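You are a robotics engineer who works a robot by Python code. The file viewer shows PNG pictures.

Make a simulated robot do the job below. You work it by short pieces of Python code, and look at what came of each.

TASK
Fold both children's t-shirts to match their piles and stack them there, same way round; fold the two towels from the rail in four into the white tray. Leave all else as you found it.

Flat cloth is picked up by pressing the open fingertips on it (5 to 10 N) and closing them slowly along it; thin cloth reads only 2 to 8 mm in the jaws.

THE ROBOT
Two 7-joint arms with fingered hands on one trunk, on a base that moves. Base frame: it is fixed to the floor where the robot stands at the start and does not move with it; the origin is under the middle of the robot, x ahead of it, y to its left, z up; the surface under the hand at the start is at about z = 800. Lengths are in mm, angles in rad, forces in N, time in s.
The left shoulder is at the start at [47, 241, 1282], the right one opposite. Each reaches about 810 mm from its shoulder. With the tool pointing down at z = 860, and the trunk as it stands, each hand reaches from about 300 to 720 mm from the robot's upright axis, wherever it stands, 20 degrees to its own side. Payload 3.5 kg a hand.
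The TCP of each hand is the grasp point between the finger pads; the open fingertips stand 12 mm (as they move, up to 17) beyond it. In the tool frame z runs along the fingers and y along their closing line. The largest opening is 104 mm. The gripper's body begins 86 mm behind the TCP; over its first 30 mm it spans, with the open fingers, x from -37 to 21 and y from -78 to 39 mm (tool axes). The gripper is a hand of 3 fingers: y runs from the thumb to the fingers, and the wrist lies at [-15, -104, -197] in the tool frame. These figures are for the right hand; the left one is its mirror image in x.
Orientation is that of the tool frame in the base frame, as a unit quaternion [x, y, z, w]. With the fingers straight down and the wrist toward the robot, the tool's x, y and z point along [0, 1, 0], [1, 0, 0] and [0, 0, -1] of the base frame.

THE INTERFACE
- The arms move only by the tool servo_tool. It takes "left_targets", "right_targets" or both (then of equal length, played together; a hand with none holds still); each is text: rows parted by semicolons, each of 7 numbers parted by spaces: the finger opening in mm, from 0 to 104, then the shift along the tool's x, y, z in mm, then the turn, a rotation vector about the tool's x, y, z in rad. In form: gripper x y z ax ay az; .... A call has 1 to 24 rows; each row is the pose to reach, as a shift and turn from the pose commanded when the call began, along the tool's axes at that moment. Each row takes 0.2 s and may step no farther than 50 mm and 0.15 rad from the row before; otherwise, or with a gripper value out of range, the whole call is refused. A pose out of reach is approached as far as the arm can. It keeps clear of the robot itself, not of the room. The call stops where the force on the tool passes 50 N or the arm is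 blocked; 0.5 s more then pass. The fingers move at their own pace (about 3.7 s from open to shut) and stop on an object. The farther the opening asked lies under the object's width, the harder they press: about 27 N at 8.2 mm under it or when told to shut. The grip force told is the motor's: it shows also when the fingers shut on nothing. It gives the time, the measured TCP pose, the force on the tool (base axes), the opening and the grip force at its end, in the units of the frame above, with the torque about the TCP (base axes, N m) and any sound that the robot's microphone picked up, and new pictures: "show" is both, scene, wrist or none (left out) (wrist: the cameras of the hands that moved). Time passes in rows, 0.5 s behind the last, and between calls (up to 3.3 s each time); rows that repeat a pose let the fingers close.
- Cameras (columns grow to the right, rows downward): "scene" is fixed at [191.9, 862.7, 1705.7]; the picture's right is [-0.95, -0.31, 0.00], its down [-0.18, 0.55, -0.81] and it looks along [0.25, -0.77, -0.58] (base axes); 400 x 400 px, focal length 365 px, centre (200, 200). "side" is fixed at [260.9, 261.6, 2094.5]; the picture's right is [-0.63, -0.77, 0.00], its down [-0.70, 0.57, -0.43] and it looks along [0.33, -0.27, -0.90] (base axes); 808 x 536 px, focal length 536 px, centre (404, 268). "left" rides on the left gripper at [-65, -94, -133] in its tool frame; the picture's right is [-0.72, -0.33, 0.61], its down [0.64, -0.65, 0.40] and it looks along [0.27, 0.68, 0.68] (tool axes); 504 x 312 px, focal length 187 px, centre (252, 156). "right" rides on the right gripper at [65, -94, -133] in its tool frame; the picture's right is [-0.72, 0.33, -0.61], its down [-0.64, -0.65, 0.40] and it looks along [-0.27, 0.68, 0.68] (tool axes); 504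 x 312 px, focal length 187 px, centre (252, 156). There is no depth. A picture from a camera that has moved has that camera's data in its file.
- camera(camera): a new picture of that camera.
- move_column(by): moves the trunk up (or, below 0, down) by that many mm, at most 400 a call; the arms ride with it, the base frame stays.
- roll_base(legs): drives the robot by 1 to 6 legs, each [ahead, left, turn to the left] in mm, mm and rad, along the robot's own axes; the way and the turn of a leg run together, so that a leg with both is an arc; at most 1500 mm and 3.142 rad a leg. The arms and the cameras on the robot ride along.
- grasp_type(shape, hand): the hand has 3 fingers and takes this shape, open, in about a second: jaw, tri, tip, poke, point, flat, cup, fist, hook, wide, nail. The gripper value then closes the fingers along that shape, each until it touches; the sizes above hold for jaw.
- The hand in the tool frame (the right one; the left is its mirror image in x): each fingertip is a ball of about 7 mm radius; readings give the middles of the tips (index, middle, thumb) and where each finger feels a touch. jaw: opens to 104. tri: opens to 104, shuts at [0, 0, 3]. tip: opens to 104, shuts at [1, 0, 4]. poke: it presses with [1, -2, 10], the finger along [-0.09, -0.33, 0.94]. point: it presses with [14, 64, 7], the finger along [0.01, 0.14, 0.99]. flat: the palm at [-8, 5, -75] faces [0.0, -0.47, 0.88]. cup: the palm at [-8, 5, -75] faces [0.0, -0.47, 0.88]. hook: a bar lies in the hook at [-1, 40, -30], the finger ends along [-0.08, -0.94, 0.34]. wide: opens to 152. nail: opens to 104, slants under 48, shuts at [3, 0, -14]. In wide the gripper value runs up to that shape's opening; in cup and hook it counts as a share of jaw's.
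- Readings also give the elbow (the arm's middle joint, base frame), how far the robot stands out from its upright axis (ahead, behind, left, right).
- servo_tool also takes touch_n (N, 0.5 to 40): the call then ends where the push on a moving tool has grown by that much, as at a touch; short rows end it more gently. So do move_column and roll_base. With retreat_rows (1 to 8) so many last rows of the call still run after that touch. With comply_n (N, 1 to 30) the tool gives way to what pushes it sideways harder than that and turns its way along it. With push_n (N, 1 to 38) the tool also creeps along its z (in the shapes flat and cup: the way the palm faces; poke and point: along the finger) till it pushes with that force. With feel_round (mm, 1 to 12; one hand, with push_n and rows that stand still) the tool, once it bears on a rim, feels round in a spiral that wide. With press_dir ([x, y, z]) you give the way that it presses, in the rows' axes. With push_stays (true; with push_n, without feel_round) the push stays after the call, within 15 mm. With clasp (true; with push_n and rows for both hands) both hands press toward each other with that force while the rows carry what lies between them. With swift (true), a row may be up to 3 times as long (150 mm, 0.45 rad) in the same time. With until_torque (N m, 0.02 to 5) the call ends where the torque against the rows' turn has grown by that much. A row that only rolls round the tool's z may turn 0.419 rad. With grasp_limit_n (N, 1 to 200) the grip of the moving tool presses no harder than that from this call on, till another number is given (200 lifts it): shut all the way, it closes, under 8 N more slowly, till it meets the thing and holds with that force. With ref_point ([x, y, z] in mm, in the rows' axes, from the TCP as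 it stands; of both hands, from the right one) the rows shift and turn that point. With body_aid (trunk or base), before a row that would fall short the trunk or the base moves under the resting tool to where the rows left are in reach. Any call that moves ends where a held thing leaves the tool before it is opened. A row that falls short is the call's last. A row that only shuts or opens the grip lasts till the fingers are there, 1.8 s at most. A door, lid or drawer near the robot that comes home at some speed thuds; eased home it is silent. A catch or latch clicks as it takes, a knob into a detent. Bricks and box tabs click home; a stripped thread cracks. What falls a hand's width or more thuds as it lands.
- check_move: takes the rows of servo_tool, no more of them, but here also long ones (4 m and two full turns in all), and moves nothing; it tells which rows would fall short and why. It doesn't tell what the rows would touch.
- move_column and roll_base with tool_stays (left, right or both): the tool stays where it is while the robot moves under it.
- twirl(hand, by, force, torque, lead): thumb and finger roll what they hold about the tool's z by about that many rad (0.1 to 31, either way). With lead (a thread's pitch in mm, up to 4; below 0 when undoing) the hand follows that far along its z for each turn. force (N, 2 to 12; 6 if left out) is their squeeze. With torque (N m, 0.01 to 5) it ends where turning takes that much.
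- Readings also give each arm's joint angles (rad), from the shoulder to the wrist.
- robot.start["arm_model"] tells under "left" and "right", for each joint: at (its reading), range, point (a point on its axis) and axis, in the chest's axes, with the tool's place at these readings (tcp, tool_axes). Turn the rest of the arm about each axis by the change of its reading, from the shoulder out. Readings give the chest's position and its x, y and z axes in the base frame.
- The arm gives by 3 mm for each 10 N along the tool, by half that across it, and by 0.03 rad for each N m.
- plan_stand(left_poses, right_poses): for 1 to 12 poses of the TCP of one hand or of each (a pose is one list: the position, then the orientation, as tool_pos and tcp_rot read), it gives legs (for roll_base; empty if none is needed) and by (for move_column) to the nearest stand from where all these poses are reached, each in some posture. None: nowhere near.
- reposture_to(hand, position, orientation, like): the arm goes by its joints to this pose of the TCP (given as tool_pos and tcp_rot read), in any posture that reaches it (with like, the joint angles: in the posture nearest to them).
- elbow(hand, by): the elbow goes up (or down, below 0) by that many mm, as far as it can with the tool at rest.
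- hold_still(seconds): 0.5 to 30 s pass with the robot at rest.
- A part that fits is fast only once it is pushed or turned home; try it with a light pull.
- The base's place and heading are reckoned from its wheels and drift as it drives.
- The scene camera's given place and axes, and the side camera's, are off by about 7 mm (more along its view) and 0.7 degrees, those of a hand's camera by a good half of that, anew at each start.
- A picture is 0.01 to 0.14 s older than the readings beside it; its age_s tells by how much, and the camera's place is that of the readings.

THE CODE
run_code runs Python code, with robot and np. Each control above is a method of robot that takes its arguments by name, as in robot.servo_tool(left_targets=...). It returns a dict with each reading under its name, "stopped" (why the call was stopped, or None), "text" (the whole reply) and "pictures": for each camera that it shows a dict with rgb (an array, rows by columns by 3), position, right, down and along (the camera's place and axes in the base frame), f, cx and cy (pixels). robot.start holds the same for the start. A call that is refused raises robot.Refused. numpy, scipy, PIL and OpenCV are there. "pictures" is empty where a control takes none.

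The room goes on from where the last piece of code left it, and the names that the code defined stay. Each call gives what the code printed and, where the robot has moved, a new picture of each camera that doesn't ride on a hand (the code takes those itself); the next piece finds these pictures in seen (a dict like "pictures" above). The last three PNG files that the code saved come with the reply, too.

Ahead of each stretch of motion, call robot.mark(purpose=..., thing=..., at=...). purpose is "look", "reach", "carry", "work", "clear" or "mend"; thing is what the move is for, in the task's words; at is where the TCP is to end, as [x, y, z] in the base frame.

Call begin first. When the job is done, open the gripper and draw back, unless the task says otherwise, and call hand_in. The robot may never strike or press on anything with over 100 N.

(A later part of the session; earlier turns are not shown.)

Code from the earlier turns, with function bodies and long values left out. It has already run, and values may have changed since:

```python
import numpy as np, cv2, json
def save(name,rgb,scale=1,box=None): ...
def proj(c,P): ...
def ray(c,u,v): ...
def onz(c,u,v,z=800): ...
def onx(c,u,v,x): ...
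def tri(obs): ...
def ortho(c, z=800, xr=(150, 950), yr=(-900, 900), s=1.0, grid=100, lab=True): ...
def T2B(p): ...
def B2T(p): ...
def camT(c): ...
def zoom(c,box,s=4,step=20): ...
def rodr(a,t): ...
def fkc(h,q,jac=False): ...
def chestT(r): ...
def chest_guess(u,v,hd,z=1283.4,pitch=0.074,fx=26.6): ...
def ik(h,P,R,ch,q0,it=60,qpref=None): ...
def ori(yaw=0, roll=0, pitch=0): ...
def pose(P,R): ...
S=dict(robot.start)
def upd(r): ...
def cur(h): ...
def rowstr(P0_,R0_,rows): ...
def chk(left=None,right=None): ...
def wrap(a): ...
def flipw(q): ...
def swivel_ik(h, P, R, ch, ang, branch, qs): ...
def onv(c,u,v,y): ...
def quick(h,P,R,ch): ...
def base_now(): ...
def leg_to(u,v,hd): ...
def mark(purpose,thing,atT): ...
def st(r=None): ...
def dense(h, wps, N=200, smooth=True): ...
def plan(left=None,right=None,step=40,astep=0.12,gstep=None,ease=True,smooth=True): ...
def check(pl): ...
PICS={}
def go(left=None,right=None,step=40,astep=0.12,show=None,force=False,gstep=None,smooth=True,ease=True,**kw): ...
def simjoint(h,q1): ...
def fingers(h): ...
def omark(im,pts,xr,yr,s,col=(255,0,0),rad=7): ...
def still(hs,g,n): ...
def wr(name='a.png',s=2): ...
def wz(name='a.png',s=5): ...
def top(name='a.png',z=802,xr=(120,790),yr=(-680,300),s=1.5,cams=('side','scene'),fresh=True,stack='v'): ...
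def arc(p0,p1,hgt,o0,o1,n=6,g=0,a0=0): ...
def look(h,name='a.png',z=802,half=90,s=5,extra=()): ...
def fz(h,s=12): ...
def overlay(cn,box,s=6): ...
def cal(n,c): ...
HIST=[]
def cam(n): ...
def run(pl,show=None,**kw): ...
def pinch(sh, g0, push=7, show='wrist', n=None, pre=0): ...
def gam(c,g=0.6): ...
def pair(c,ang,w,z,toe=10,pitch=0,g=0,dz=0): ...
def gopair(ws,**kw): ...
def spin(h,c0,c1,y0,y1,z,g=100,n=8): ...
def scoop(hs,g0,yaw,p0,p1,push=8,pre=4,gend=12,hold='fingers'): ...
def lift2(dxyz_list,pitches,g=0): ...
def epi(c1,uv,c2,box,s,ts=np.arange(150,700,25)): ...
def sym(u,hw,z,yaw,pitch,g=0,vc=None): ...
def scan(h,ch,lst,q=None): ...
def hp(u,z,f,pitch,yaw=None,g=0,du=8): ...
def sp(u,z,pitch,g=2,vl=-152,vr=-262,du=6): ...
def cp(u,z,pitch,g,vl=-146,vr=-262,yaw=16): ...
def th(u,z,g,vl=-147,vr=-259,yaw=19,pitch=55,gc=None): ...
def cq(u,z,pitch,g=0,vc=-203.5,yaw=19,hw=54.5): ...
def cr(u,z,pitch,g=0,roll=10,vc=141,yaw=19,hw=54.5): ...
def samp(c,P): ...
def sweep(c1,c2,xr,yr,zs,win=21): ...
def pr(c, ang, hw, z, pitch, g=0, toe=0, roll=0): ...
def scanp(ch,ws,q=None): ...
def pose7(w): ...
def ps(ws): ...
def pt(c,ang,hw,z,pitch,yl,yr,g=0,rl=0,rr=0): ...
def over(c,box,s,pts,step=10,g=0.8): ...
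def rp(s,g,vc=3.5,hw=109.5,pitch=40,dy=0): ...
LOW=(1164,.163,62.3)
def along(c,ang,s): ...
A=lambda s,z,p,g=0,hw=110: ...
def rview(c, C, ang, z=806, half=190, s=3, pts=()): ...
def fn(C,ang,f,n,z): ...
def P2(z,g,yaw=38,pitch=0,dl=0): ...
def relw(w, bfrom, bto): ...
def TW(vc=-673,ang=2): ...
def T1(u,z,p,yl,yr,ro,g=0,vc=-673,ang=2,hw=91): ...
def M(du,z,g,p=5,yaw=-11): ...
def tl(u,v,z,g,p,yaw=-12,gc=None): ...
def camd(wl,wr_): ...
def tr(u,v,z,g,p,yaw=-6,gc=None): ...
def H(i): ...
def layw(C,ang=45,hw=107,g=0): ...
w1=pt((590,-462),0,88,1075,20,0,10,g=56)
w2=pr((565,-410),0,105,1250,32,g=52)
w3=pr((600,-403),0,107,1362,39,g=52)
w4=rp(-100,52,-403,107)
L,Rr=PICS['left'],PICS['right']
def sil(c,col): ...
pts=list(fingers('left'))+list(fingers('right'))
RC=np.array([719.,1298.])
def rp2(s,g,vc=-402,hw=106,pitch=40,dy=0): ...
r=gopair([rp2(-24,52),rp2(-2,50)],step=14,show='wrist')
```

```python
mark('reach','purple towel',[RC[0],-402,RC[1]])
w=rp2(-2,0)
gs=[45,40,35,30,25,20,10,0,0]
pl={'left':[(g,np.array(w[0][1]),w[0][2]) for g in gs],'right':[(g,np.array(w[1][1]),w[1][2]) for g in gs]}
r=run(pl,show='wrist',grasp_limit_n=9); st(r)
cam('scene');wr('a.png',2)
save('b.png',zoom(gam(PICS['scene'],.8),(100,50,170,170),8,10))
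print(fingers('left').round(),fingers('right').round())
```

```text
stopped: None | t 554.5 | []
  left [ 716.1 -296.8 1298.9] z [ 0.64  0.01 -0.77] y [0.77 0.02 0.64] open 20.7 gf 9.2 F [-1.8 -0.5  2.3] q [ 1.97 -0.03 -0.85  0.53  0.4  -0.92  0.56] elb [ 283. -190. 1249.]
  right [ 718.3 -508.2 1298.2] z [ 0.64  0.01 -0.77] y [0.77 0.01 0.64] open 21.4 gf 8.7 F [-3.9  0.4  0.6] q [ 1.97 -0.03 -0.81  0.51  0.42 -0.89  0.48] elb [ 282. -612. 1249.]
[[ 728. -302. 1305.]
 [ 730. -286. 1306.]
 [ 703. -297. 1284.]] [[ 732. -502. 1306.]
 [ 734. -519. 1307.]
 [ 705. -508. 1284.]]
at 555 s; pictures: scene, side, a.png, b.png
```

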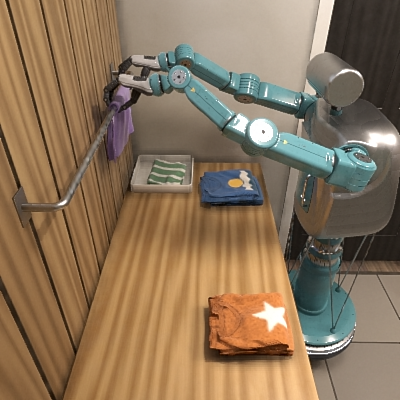

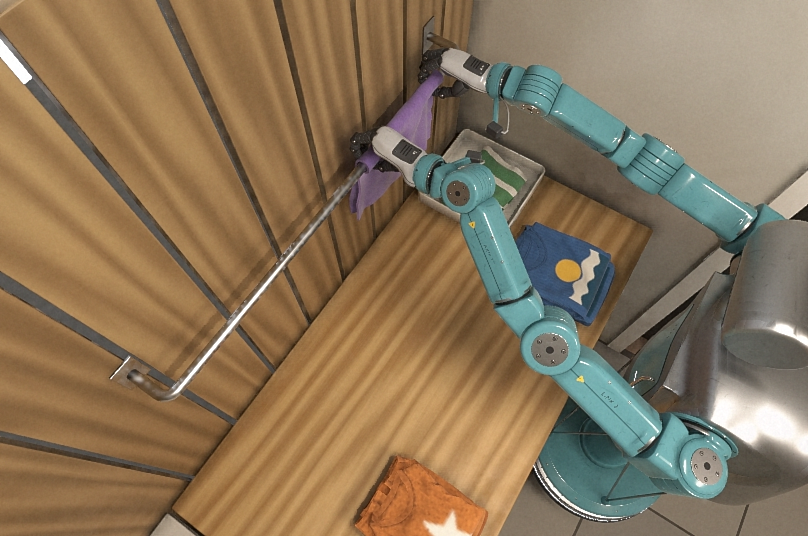

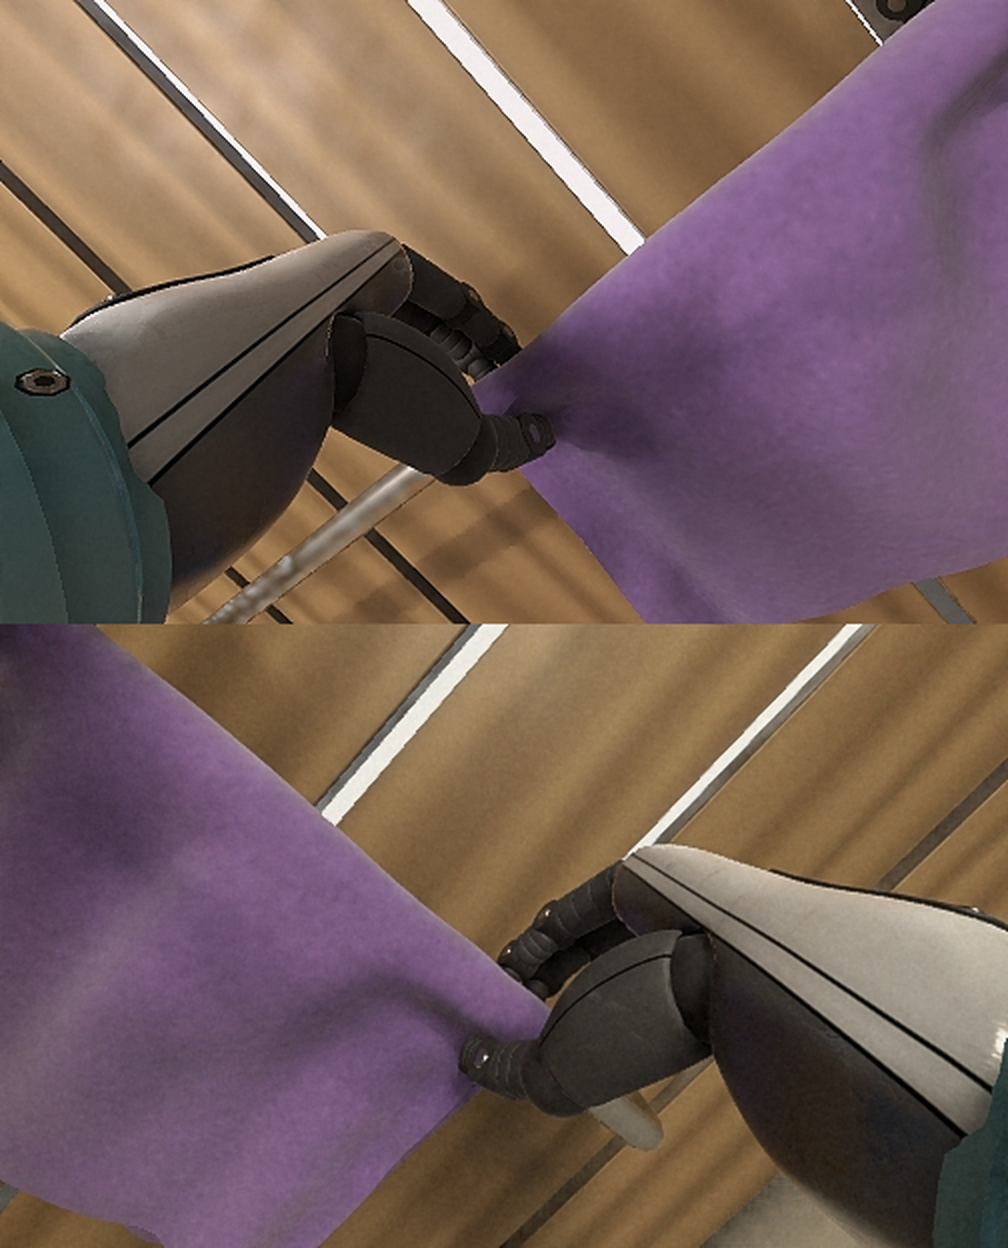

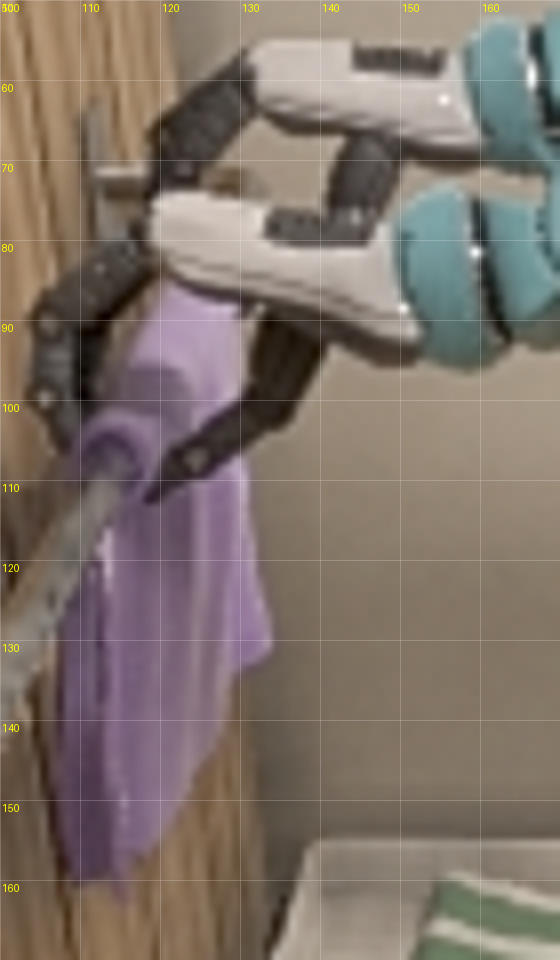

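```python
w=rp2(-26,0)
mark('reach','purple towel',[w[0][1][0],-402,w[0][1][2]])
r=gopair([w],step=2.2,show='wrist',grasp_limit_n=12,ease=False); st(r)
cam('scene');wr('a.png',2)
save('b.png',zoom(gam(PICS['scene'],.8),(100,50,170,170),8,10))
print(fingers('left').round(),fingers('right').round())
```

```text
stopped: None | t 557.5 | []
  left [ 701.4 -295.8 1319.3] z [ 0.64  0.01 -0.77] y [0.77 0.01 0.64] open 9.5 gf 12.0 F [ 0.6 -0.1  3.9] q [ 1.98  0.01 -0.84  0.63  0.41 -1.    0.55] elb [ 282. -179. 1252.]
  right [ 703.9 -508.5 1319.5] z [ 0.64  0.01 -0.77] y [0.77 0.01 0.64] open 10.8 gf 11.8 F [0.  0.7 0.8] q [ 1.98  0.   -0.8   0.6   0.42 -0.97  0.49] elb [ 282. -621. 1253.]
[[ 710. -302. 1323.]
 [ 711. -285. 1323.]
 [ 696. -296. 1312.]] [[ 713. -502. 1323.]
 [ 716. -519. 1325.]
 [ 699. -509. 1312.]]
at 559 s; pictures: scene, side, a.png, b.png
```

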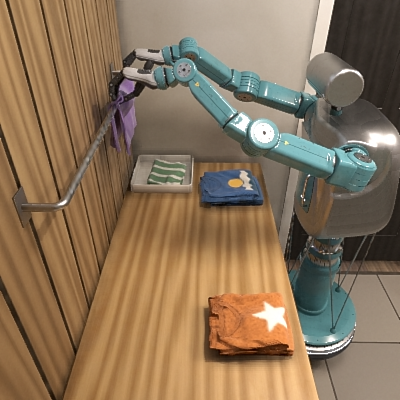

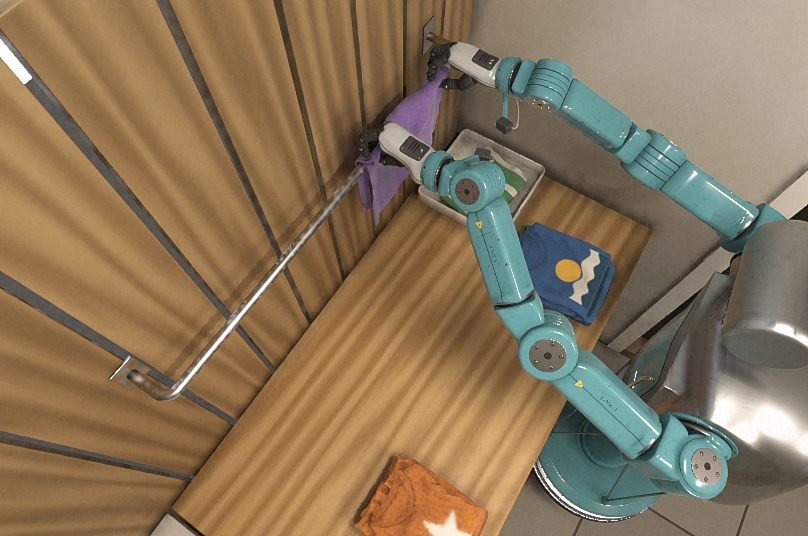

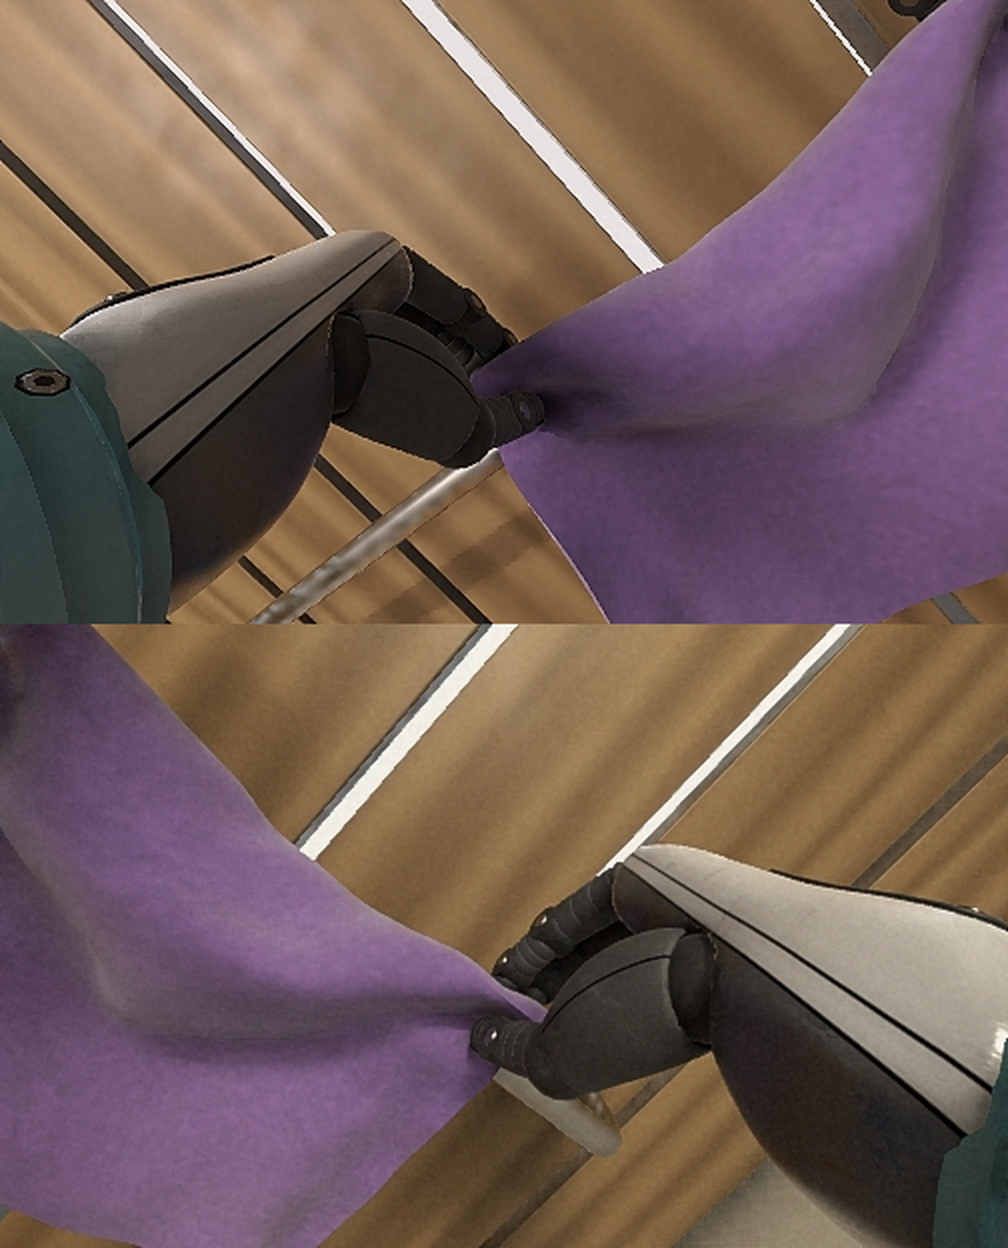

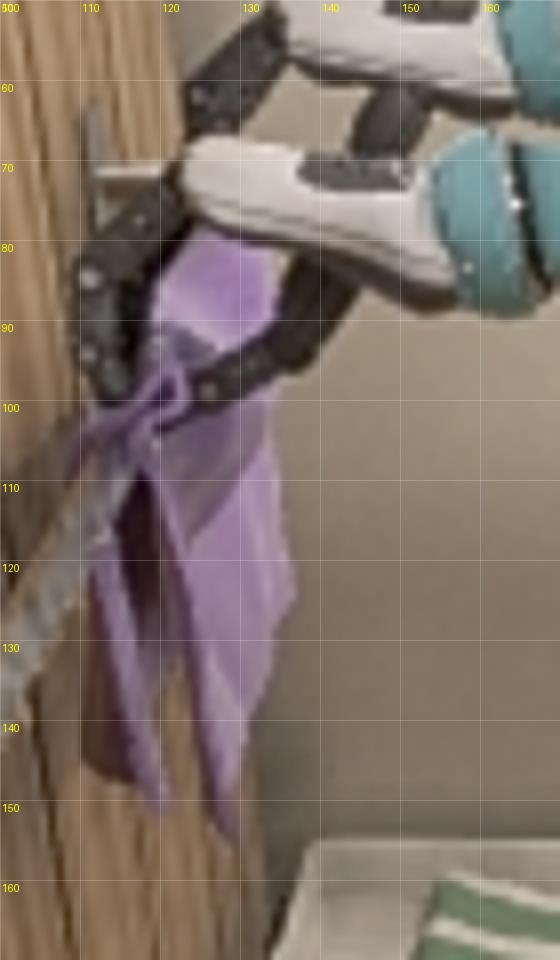

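```python
ws=[pr((616,-402),0.5,107,1415,34),pr((541,-402),0,108,1440,28),pr((497,-402),0,109,1410,25),pr((478,-402),0,110,1330,25)]
mark('carry','purple towel',[478,-402,1330])
r=gopair(ws,step=20,show='wrist',grasp_limit_n=200); st(r)
cam('scene');cam('side');wr('a.png',2)
save('b.png',zoom(gam(PICS['scene'],.8),(110,40,240,190),7,10))
```

```text
stopped: None | t 563.5 | []
  left [ 478.1 -291.  1329.4] z [ 0.42 -0.   -0.91] y [0.91 0.   0.42] open 1.1 gf 26.7 F [ 0.7 -0.1  1.5] q [ 2.1   0.38 -0.96  1.59  0.89 -1.82  0.92] elb [ 260.  -72. 1277.]
  right [ 478.  -511.4 1328.3] z [ 0.43  0.   -0.9 ] y [ 0.9  -0.01  0.43] open 4.8 gf 27.1 F [0.1 0.2 0. ] q [ 2.08  0.37 -0.94  1.6   0.87 -1.84  0.92] elb [ 262. -729. 1272.]
at 565 s; pictures: scene, side, a.png, b.png
```

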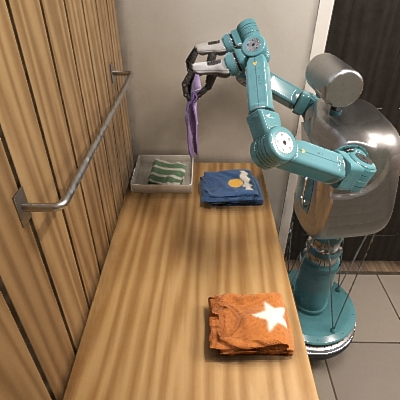

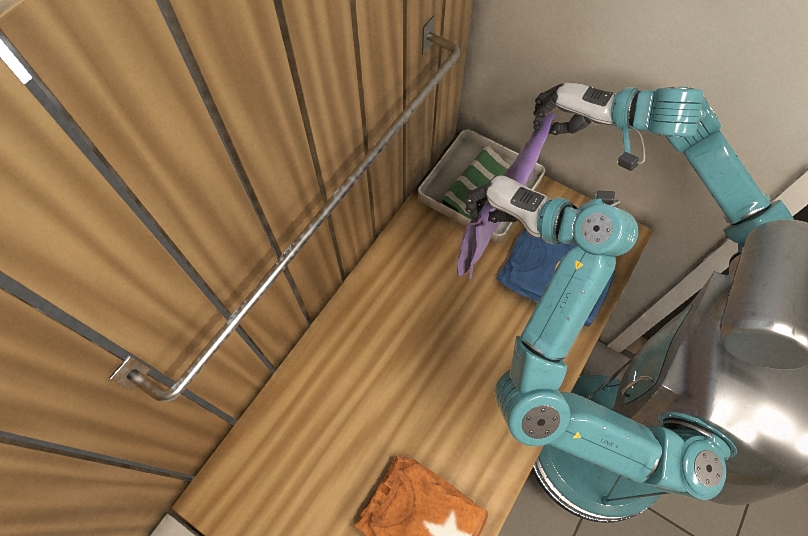

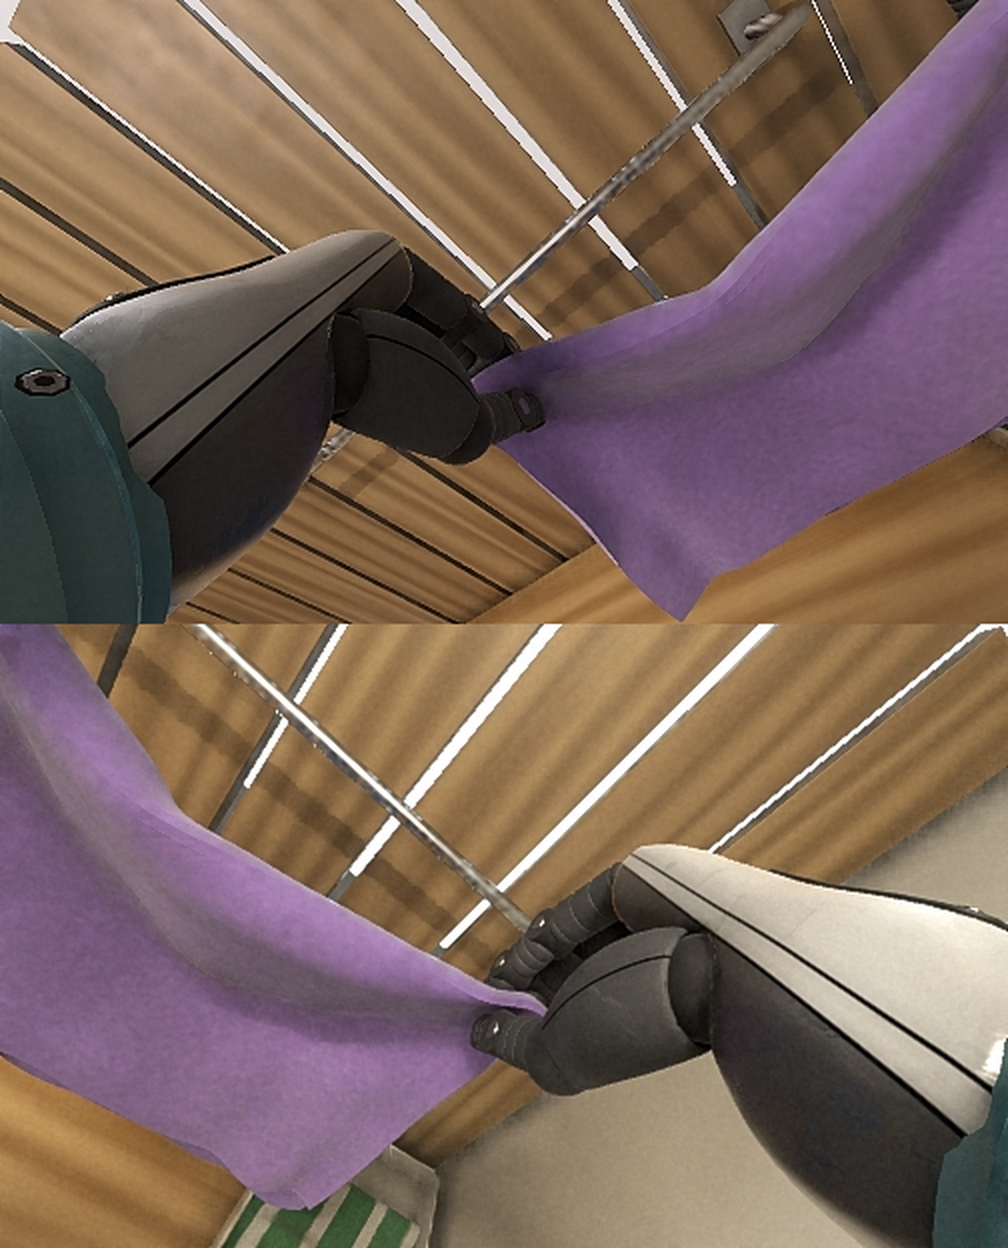

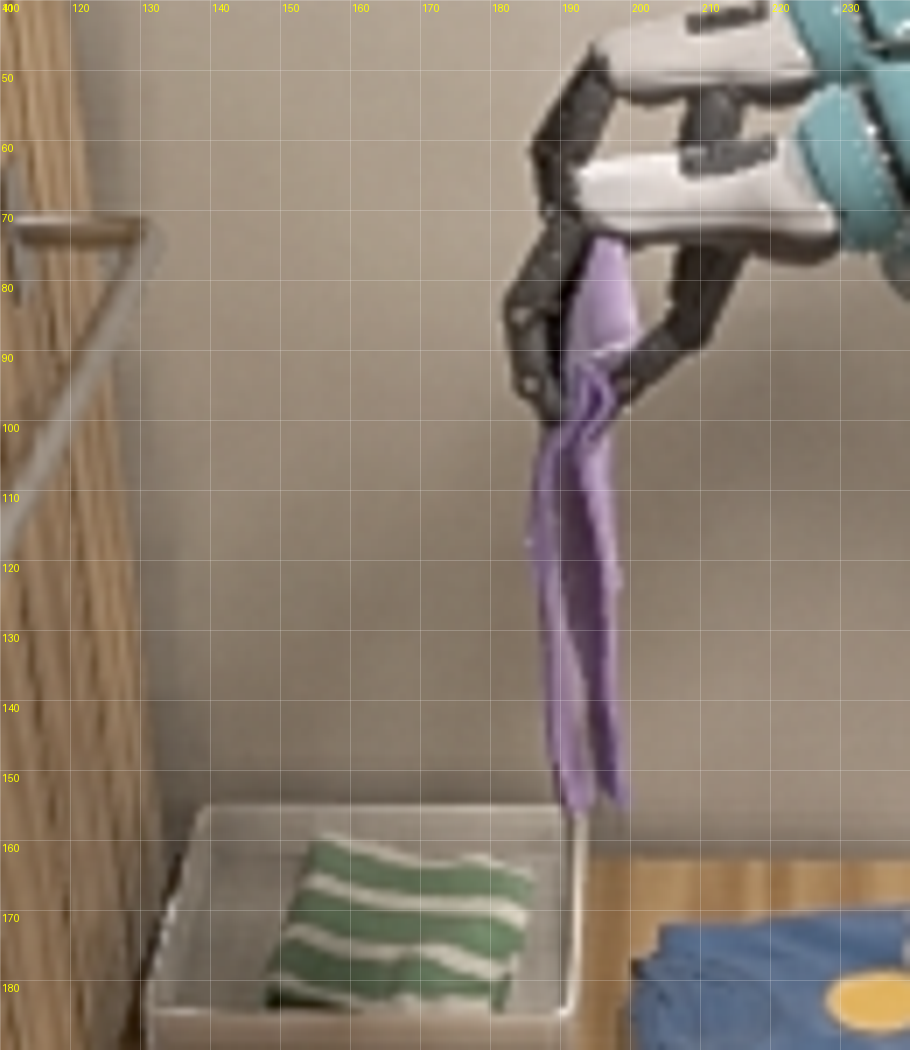

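```python
sc=PICS['scene'];sd=PICS['side']
a=zoom(gam(H(302),.8),(130,40,240,260),4.5,10)
save('a.png',a)
save('b.png',zoom(gam(sd,.8),(440,170,540,290),8,10))
save('c.png',np.hstack([rview(gam(H(310)),(460,-175),-45,808,190,1.7),rview(gam(H(311)),(460,-175),-45,808,190,1.7)]))
print(onv(sc,192.5,157,-285),onv(sc,199,156,-285), HIST[302][:2])
```

```text
[ 464.98 -285.   1132.28] [ 443.92 -285.   1135.97] ('scene', 429.0)
at 565 s; pictures: a.png, b.png, c.png
```

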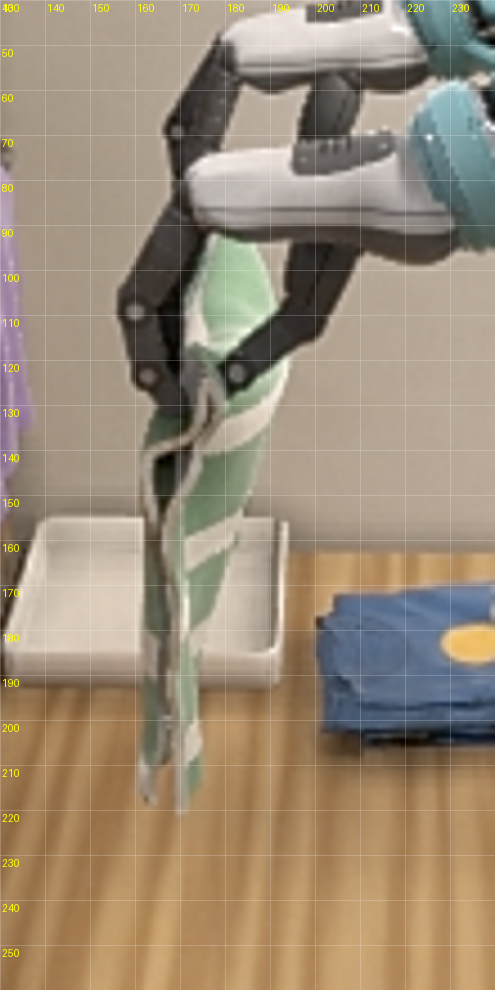

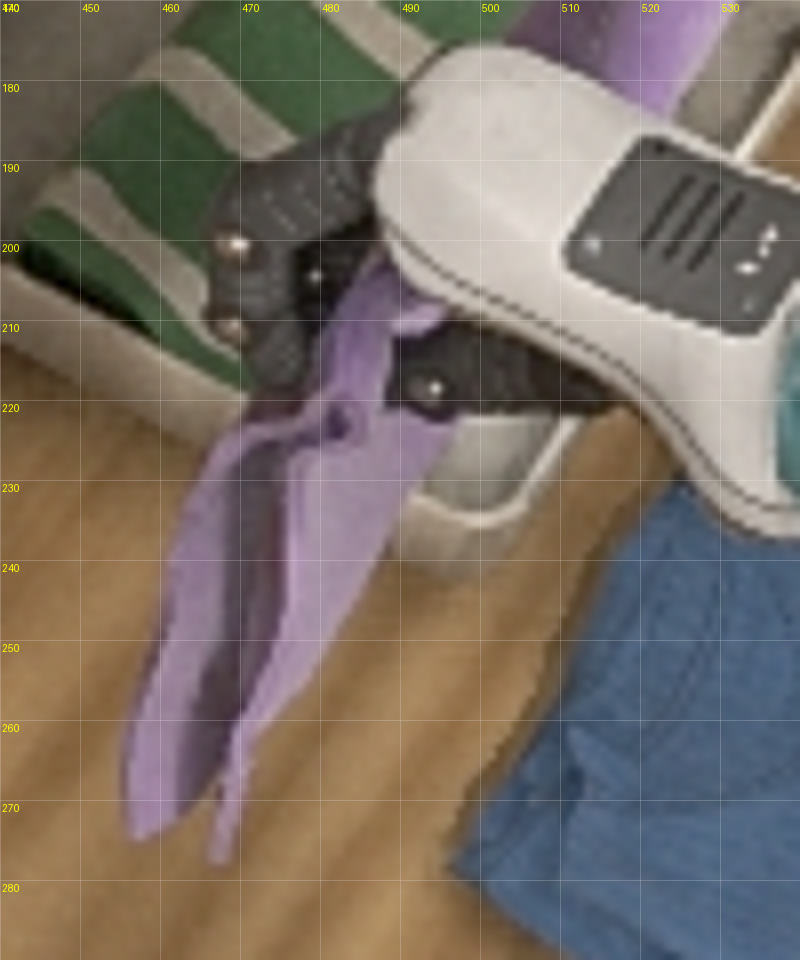

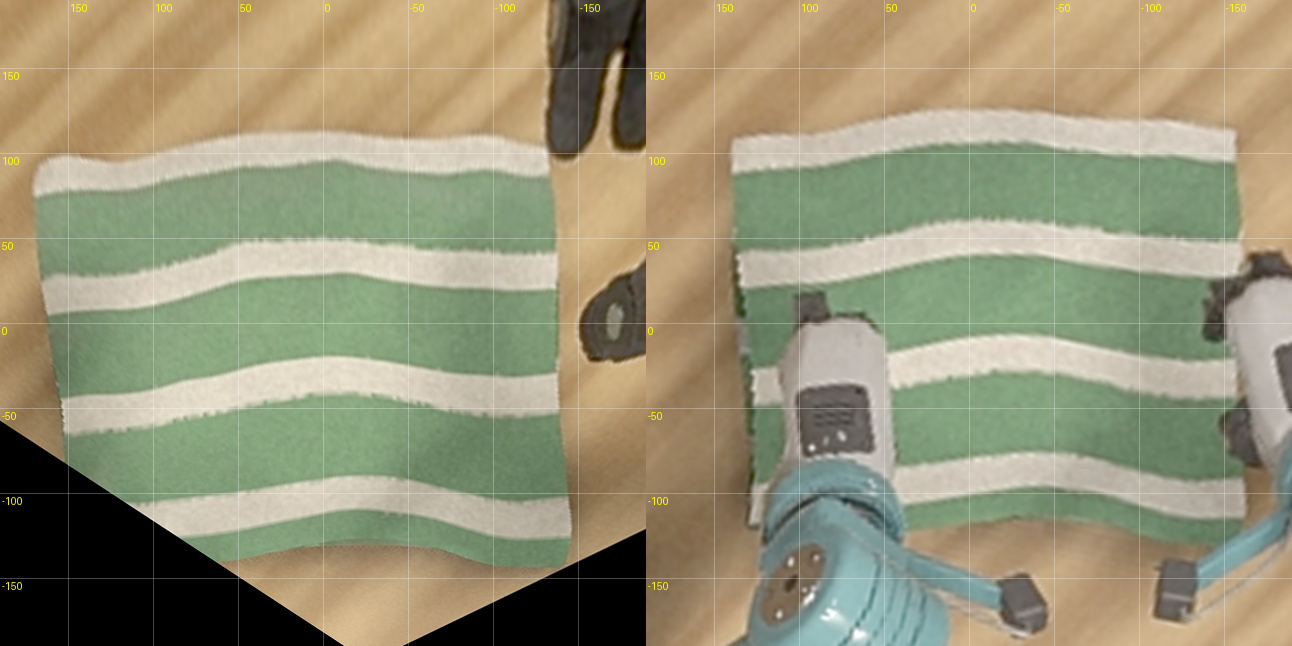

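```python
qL=np.array(S['left_joint angles']);qR=np.array(S['right_joint angles'])
C2=(490,-178);A2=44
def layw(C,ang=A2,hw=111,g=0):
    return [pr(along(C,ang,s),ang,hw,z,p,g=g) for s,z,p in[(-165,1065,22),(-155,1020,19),(-120,1000,16),(-80,980,13),(-15,925,9),(50,862,6),(92,828,6)]]
for b in[(-130,-335,26),(-135,-350,28)]:
    print(b); ch=chest_guess(b[0],b[1],np.radians(b[2]),*LOW)
    w0=relw(pr((478,-402),0,110,1330,25),base_now(),(b[0],b[1],np.radians(b[2])))
    wm=pr((375,-205),36,110,1190,25)
    W=layw(C2); q2=scanp(ch,[w0,wm,W[0],W[2],W[3],W[4],W[6]])
# chest corner room at these stands (green used (-135,50,-31) and (-110,-400,22))
print(S['stands out'])
```

```text
(-130, -335, 26)
   l [ 326.    6. 1330.] [ 2.34  0.47 -1.3   1.62  1.15 -1.62  1.07] err 0.0 0.0 elb [  -7.  119. 1326.] wr [ 159.  -59. 1465.] d 443
   r [ 423. -192. 1330.] [ 2.32  0.49 -1.29  1.62  1.14 -1.62  1.06] err 0.0 0.0 elb [ 305. -522. 1323.] wr [ 269. -284. 1465.] d 441
   l [ 310. -116. 1190.] [ 2.46  0.18 -1.67  1.92  1.22 -1.69  1.85] err 0.0 0.0 elb [  33.   40. 1358.] wr [ 157. -208. 1325.] d 380
   r [ 440. -294. 1190.] [ 1.99  1.06 -1.24  2.18  1.1  -1.33  0.99] err 0.0 0.0 elb [ 306. -668. 1213.] wr [ 304. -411. 1325.] d 321
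   l [ 294. -213. 1065.] [ 2.38 -0.26 -1.81  1.81  1.34 -1.75  2.3 ] err 0.0 0.0 elb [  92.  -76. 1326.] wr [ 161. -321. 1209.] d 404
   r [ 448. -372. 1065.] [ 1.6   1.47 -1.25  2.3   1.09 -0.85  0.71] err 0.0 0.0 elb [ 231. -757. 1162.] wr [ 336. -502. 1209.] d 291
   l [ 327. -182. 1000.] [ 2.11 -0.17 -1.87  1.75  1.14 -1.71  2.22] err 0.0 0.0 elb [ 119.  -31. 1262.] wr [ 205. -278. 1161.] d 415
   r [ 481. -341. 1000.] [ 1.45  1.27 -1.25  2.12  0.99 -0.88  0.69] err 0.0 0.0 elb [ 274. -717. 1138.] wr [ 380. -460. 1161.] d 335
   l [ 355. -154.  980.] [ 1.98 -0.08 -1.84  1.67  1.02 -1.67  2.08] err 0.0 0.0 elb [ 123.   -3. 1227.] wr [ 240. -244. 1149.] d 433
   r [ 510. -313.  980.] [ 1.42  1.11 -1.22  1.94  1.   -0.92  0.62] err 0.0 0.0 elb [ 300. -680. 1121.] wr [ 415. -426. 1149.] d 377
   l [ 402. -109.  925.] [ 1.73 -0.   -1.76  1.45  0.8  -1.58  1.84] err 0.0 0.0 elb [ 122.   23. 1154.] wr [ 295. -191. 1103.] d 473
   r [ 556. -268.  925.] [ 1.36  0.85 -1.22  1.58  1.   -0.9   0.47] err 0.0 0.0 elb [ 327. -612. 1091.] wr [ 470. -372. 1103.] d 448
   l [479. -34. 828.] [ 1.42 -0.13 -1.54  0.75  0.55 -1.19  1.42] err 0.0 0.0 elb [ 120.  -19. 1070.] wr [ 379. -110. 1013.] d 561
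   r [ 633. -194.  828.] [ 1.36  0.29 -1.16  0.59  1.2  -0.69 -0.1 ] err 0.0 0.0 elb [ 328. -449. 1063.] wr [ 554. -291. 1013.] d 572
(-135, -350, 28)
   l [ 308.    7. 1330.] [ 2.34  0.47 -1.3   1.62  1.15 -1.62  1.07] err 0.0 0.0 elb [ -28.  108. 1326.] wr [ 144.  -64. 1465.] d 443
   r [ 412. -188. 1330.] [ 2.32  0.49 -1.29  1.62  1.14 -1.62  1.06] err 0.0 0.0 elb [ 306. -522. 1323.] wr [ 262. -285. 1465.] d 441
   l [ 310. -116. 1190.] [ 2.42  0.18 -1.66  1.89  1.17 -1.67  1.8 ] err 0.0 0.0 elb [  21.   35. 1349.] wr [ 157. -208. 1325.] d 387
   r [ 440. -294. 1190.] [ 2.    1.06 -1.25  2.17  1.09 -1.34  1.  ] err 0.0 0.0 elb [ 312. -668. 1214.] wr [ 304. -411. 1325.] d 323
   l [ 294. -213. 1065.] [ 2.35 -0.25 -1.81  1.8   1.29 -1.74  2.26] err 0.0 0.0 elb [  81.  -76. 1320.] wr [ 161. -321. 1209.] d 406
   r [ 448. -372. 1065.] [ 1.61  1.48 -1.25  2.3   1.07 -0.87  0.74] err 0.0 0.0 elb [ 240. -761. 1163.] wr [ 336. -502. 1209.] d 290
   l [ 327. -182. 1000.] [ 2.08 -0.16 -1.85  1.73  1.09 -1.7   2.16] err 0.0 0.0 elb [ 105.  -34. 1254.] wr [ 205. -278. 1161.] d 420
   r [ 481. -341. 1000.] [ 1.46  1.28 -1.26  2.11  0.97 -0.89  0.72] err 0.0 0.0 elb [ 280. -720. 1139.] wr [ 380. -460. 1161.] d 336
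   l [ 355. -154.  980.] [ 1.95 -0.08 -1.82  1.63  0.98 -1.66  2.01] err 0.0 0.0 elb [ 108.   -8. 1219.] wr [ 240. -244. 1149.] d 440
   r [ 510. -313.  980.] [ 1.42  1.12 -1.22  1.93  0.99 -0.93  0.64] err 0.0 0.0 elb [ 306. -682. 1122.] wr [ 415. -426. 1149.] d 378
   l [ 402. -109.  925.] [ 1.7  -0.02 -1.72  1.39  0.77 -1.55  1.77] err 0.0 0.0 elb [ 106.   11. 1147.] wr [ 295. -191. 1103.] d 483
   r [ 556. -268.  925.] [ 1.36  0.86 -1.22  1.58  0.99 -0.9   0.49] err 0.0 0.0 elb [ 331. -615. 1092.] wr [ 470. -372. 1103.] d 450
   l [479. -34. 828.] [ 1.42 -0.23 -1.51  0.55  0.56 -1.09  1.33] err 0.0 0.0 elb [ 111.  -55. 1074.] wr [ 379. -110. 1013.] d 574
   r [ 633. -194.  828.] [ 1.37  0.29 -1.15  0.54  1.21 -0.68 -0.11] err 0.0 0.0 elb [ 328. -447. 1066.] wr [ 554. -291. 1013.] d 574
[600.0, 240.0, 400.0, 400.0]
at 565 s; pictures: none, as the robot has not moved
```

```python
mark('carry','purple towel',[*along(C2,A2,92),828])
r=upd(robot.roll_base(legs=[leg_to(-123,-333,26)])); st(r); print(np.round(base_now(),3))
for n in['side','scene','left','right']: cam(n)
pts=list(fingers('left'))+list(fingers('right'))
save('a.png',over(PICS['side'],(380,230,620,480),4,pts,10))
wr('b.png',1.5)
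```

```text
stopped: None | t 567.4 | []
  left [ 333.1    6.9 1329.1] z [ 0.38  0.18 -0.91] y [0.82 0.39 0.42] open 1.0 gf 27.1 F [0.5 0.2 1.2] q [ 2.1   0.37 -0.96  1.59  0.89 -1.83  0.92] elb [  42.  109. 1277.]
  right [ 428.  -191.5 1328.7] z [ 0.38  0.19 -0.9 ] y [0.82 0.39 0.43] open 4.6 gf 26.6 F [-0.1  0.3  0. ] q [ 2.08  0.37 -0.93  1.6   0.87 -1.83  0.91] elb [ 327. -483. 1271.]
[-124.87 -335.12    0.44]
at 569 s; pictures: scene, side, a.png, b.png
```

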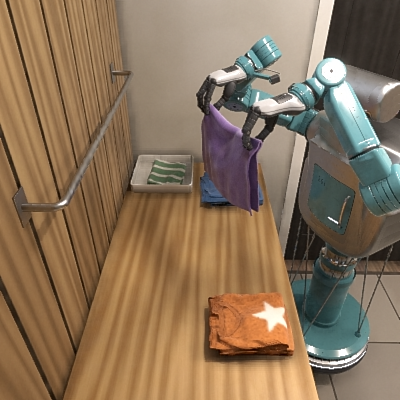

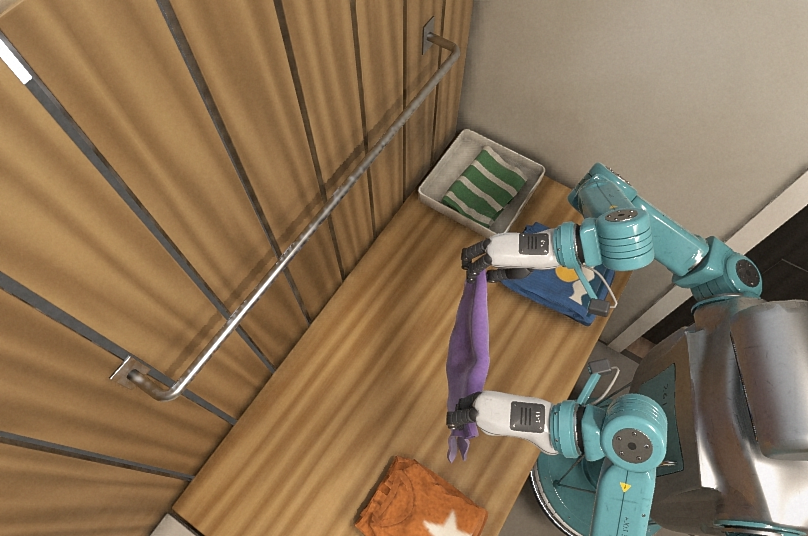

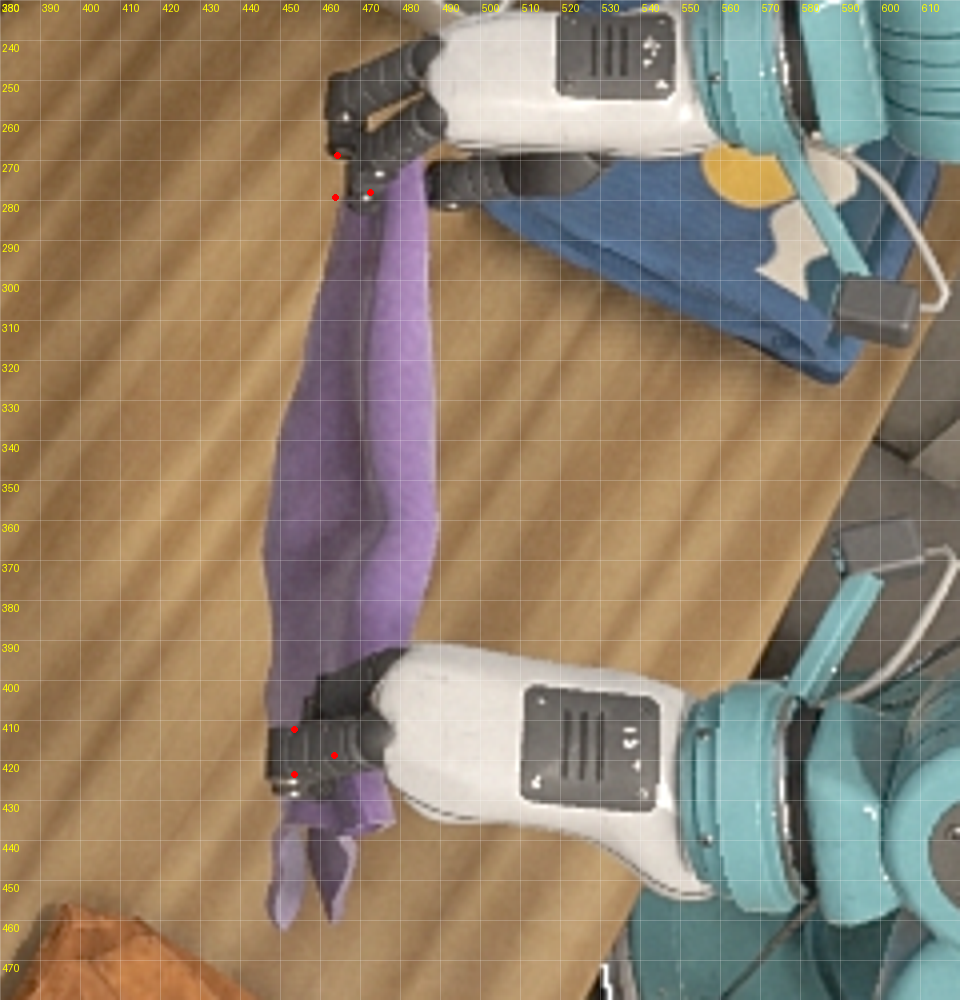

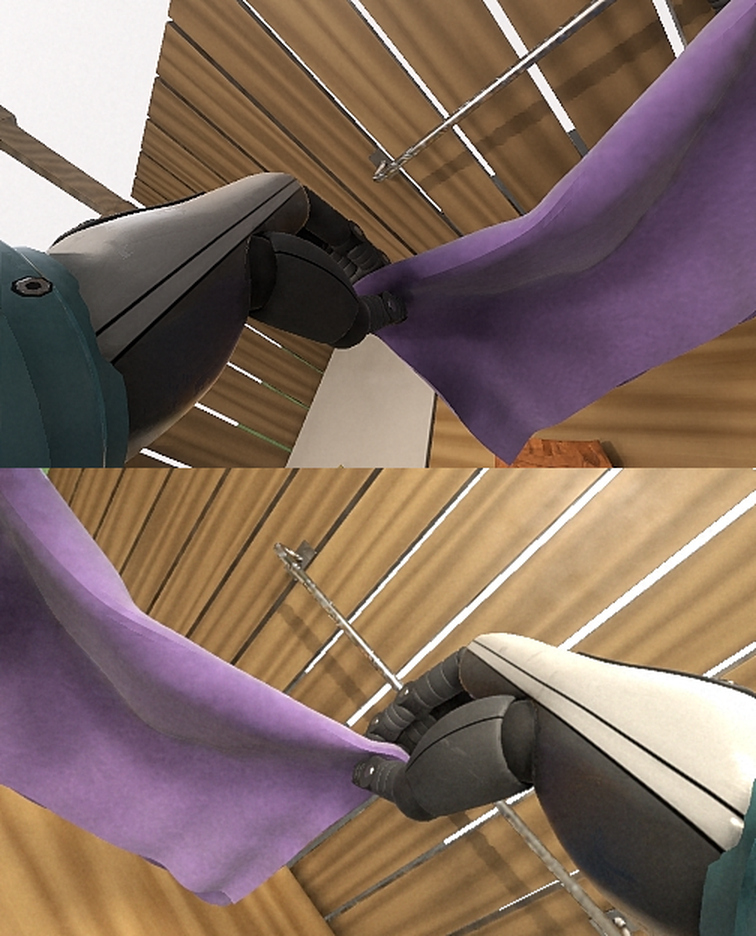

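```python
C2=(488,-170);A2=44
W=layw(C2,A2,115)
wm=pr((378,-200),36,113,1190,25)
mark('carry','purple towel',[*along(C2,A2,92),828])
r=gopair([wm,W[0]],step=30,show='wrist'); st(r)
cam('scene');cam('side');wr('a.png',2)
save('b.png',zoom(gam(PICS['scene'],.8),(140,100,280,260),6,10))
```

```text
stopped: None | t 572.9 | []
  left [ 289.7 -202.6 1065.4] z [ 0.27  0.26 -0.93] y [0.67 0.64 0.37] open 0.8 gf 26.6 F [0.6 0.2 1.5] q [ 2.21 -0.18 -1.7   1.87  1.19 -1.94  2.25] elb [ 113.  -45. 1287.]
  right [ 449.4 -367.7 1064.9] z [ 0.26  0.26 -0.93] y [0.67 0.65 0.37] open 4.4 gf 26.8 F [-0.6  0.5 -0.1] q [ 1.14  1.37 -0.72  2.28  1.09 -0.98  0.65] elb [ 243. -748. 1132.]
at 574 s; pictures: scene, side, a.png, b.png
```

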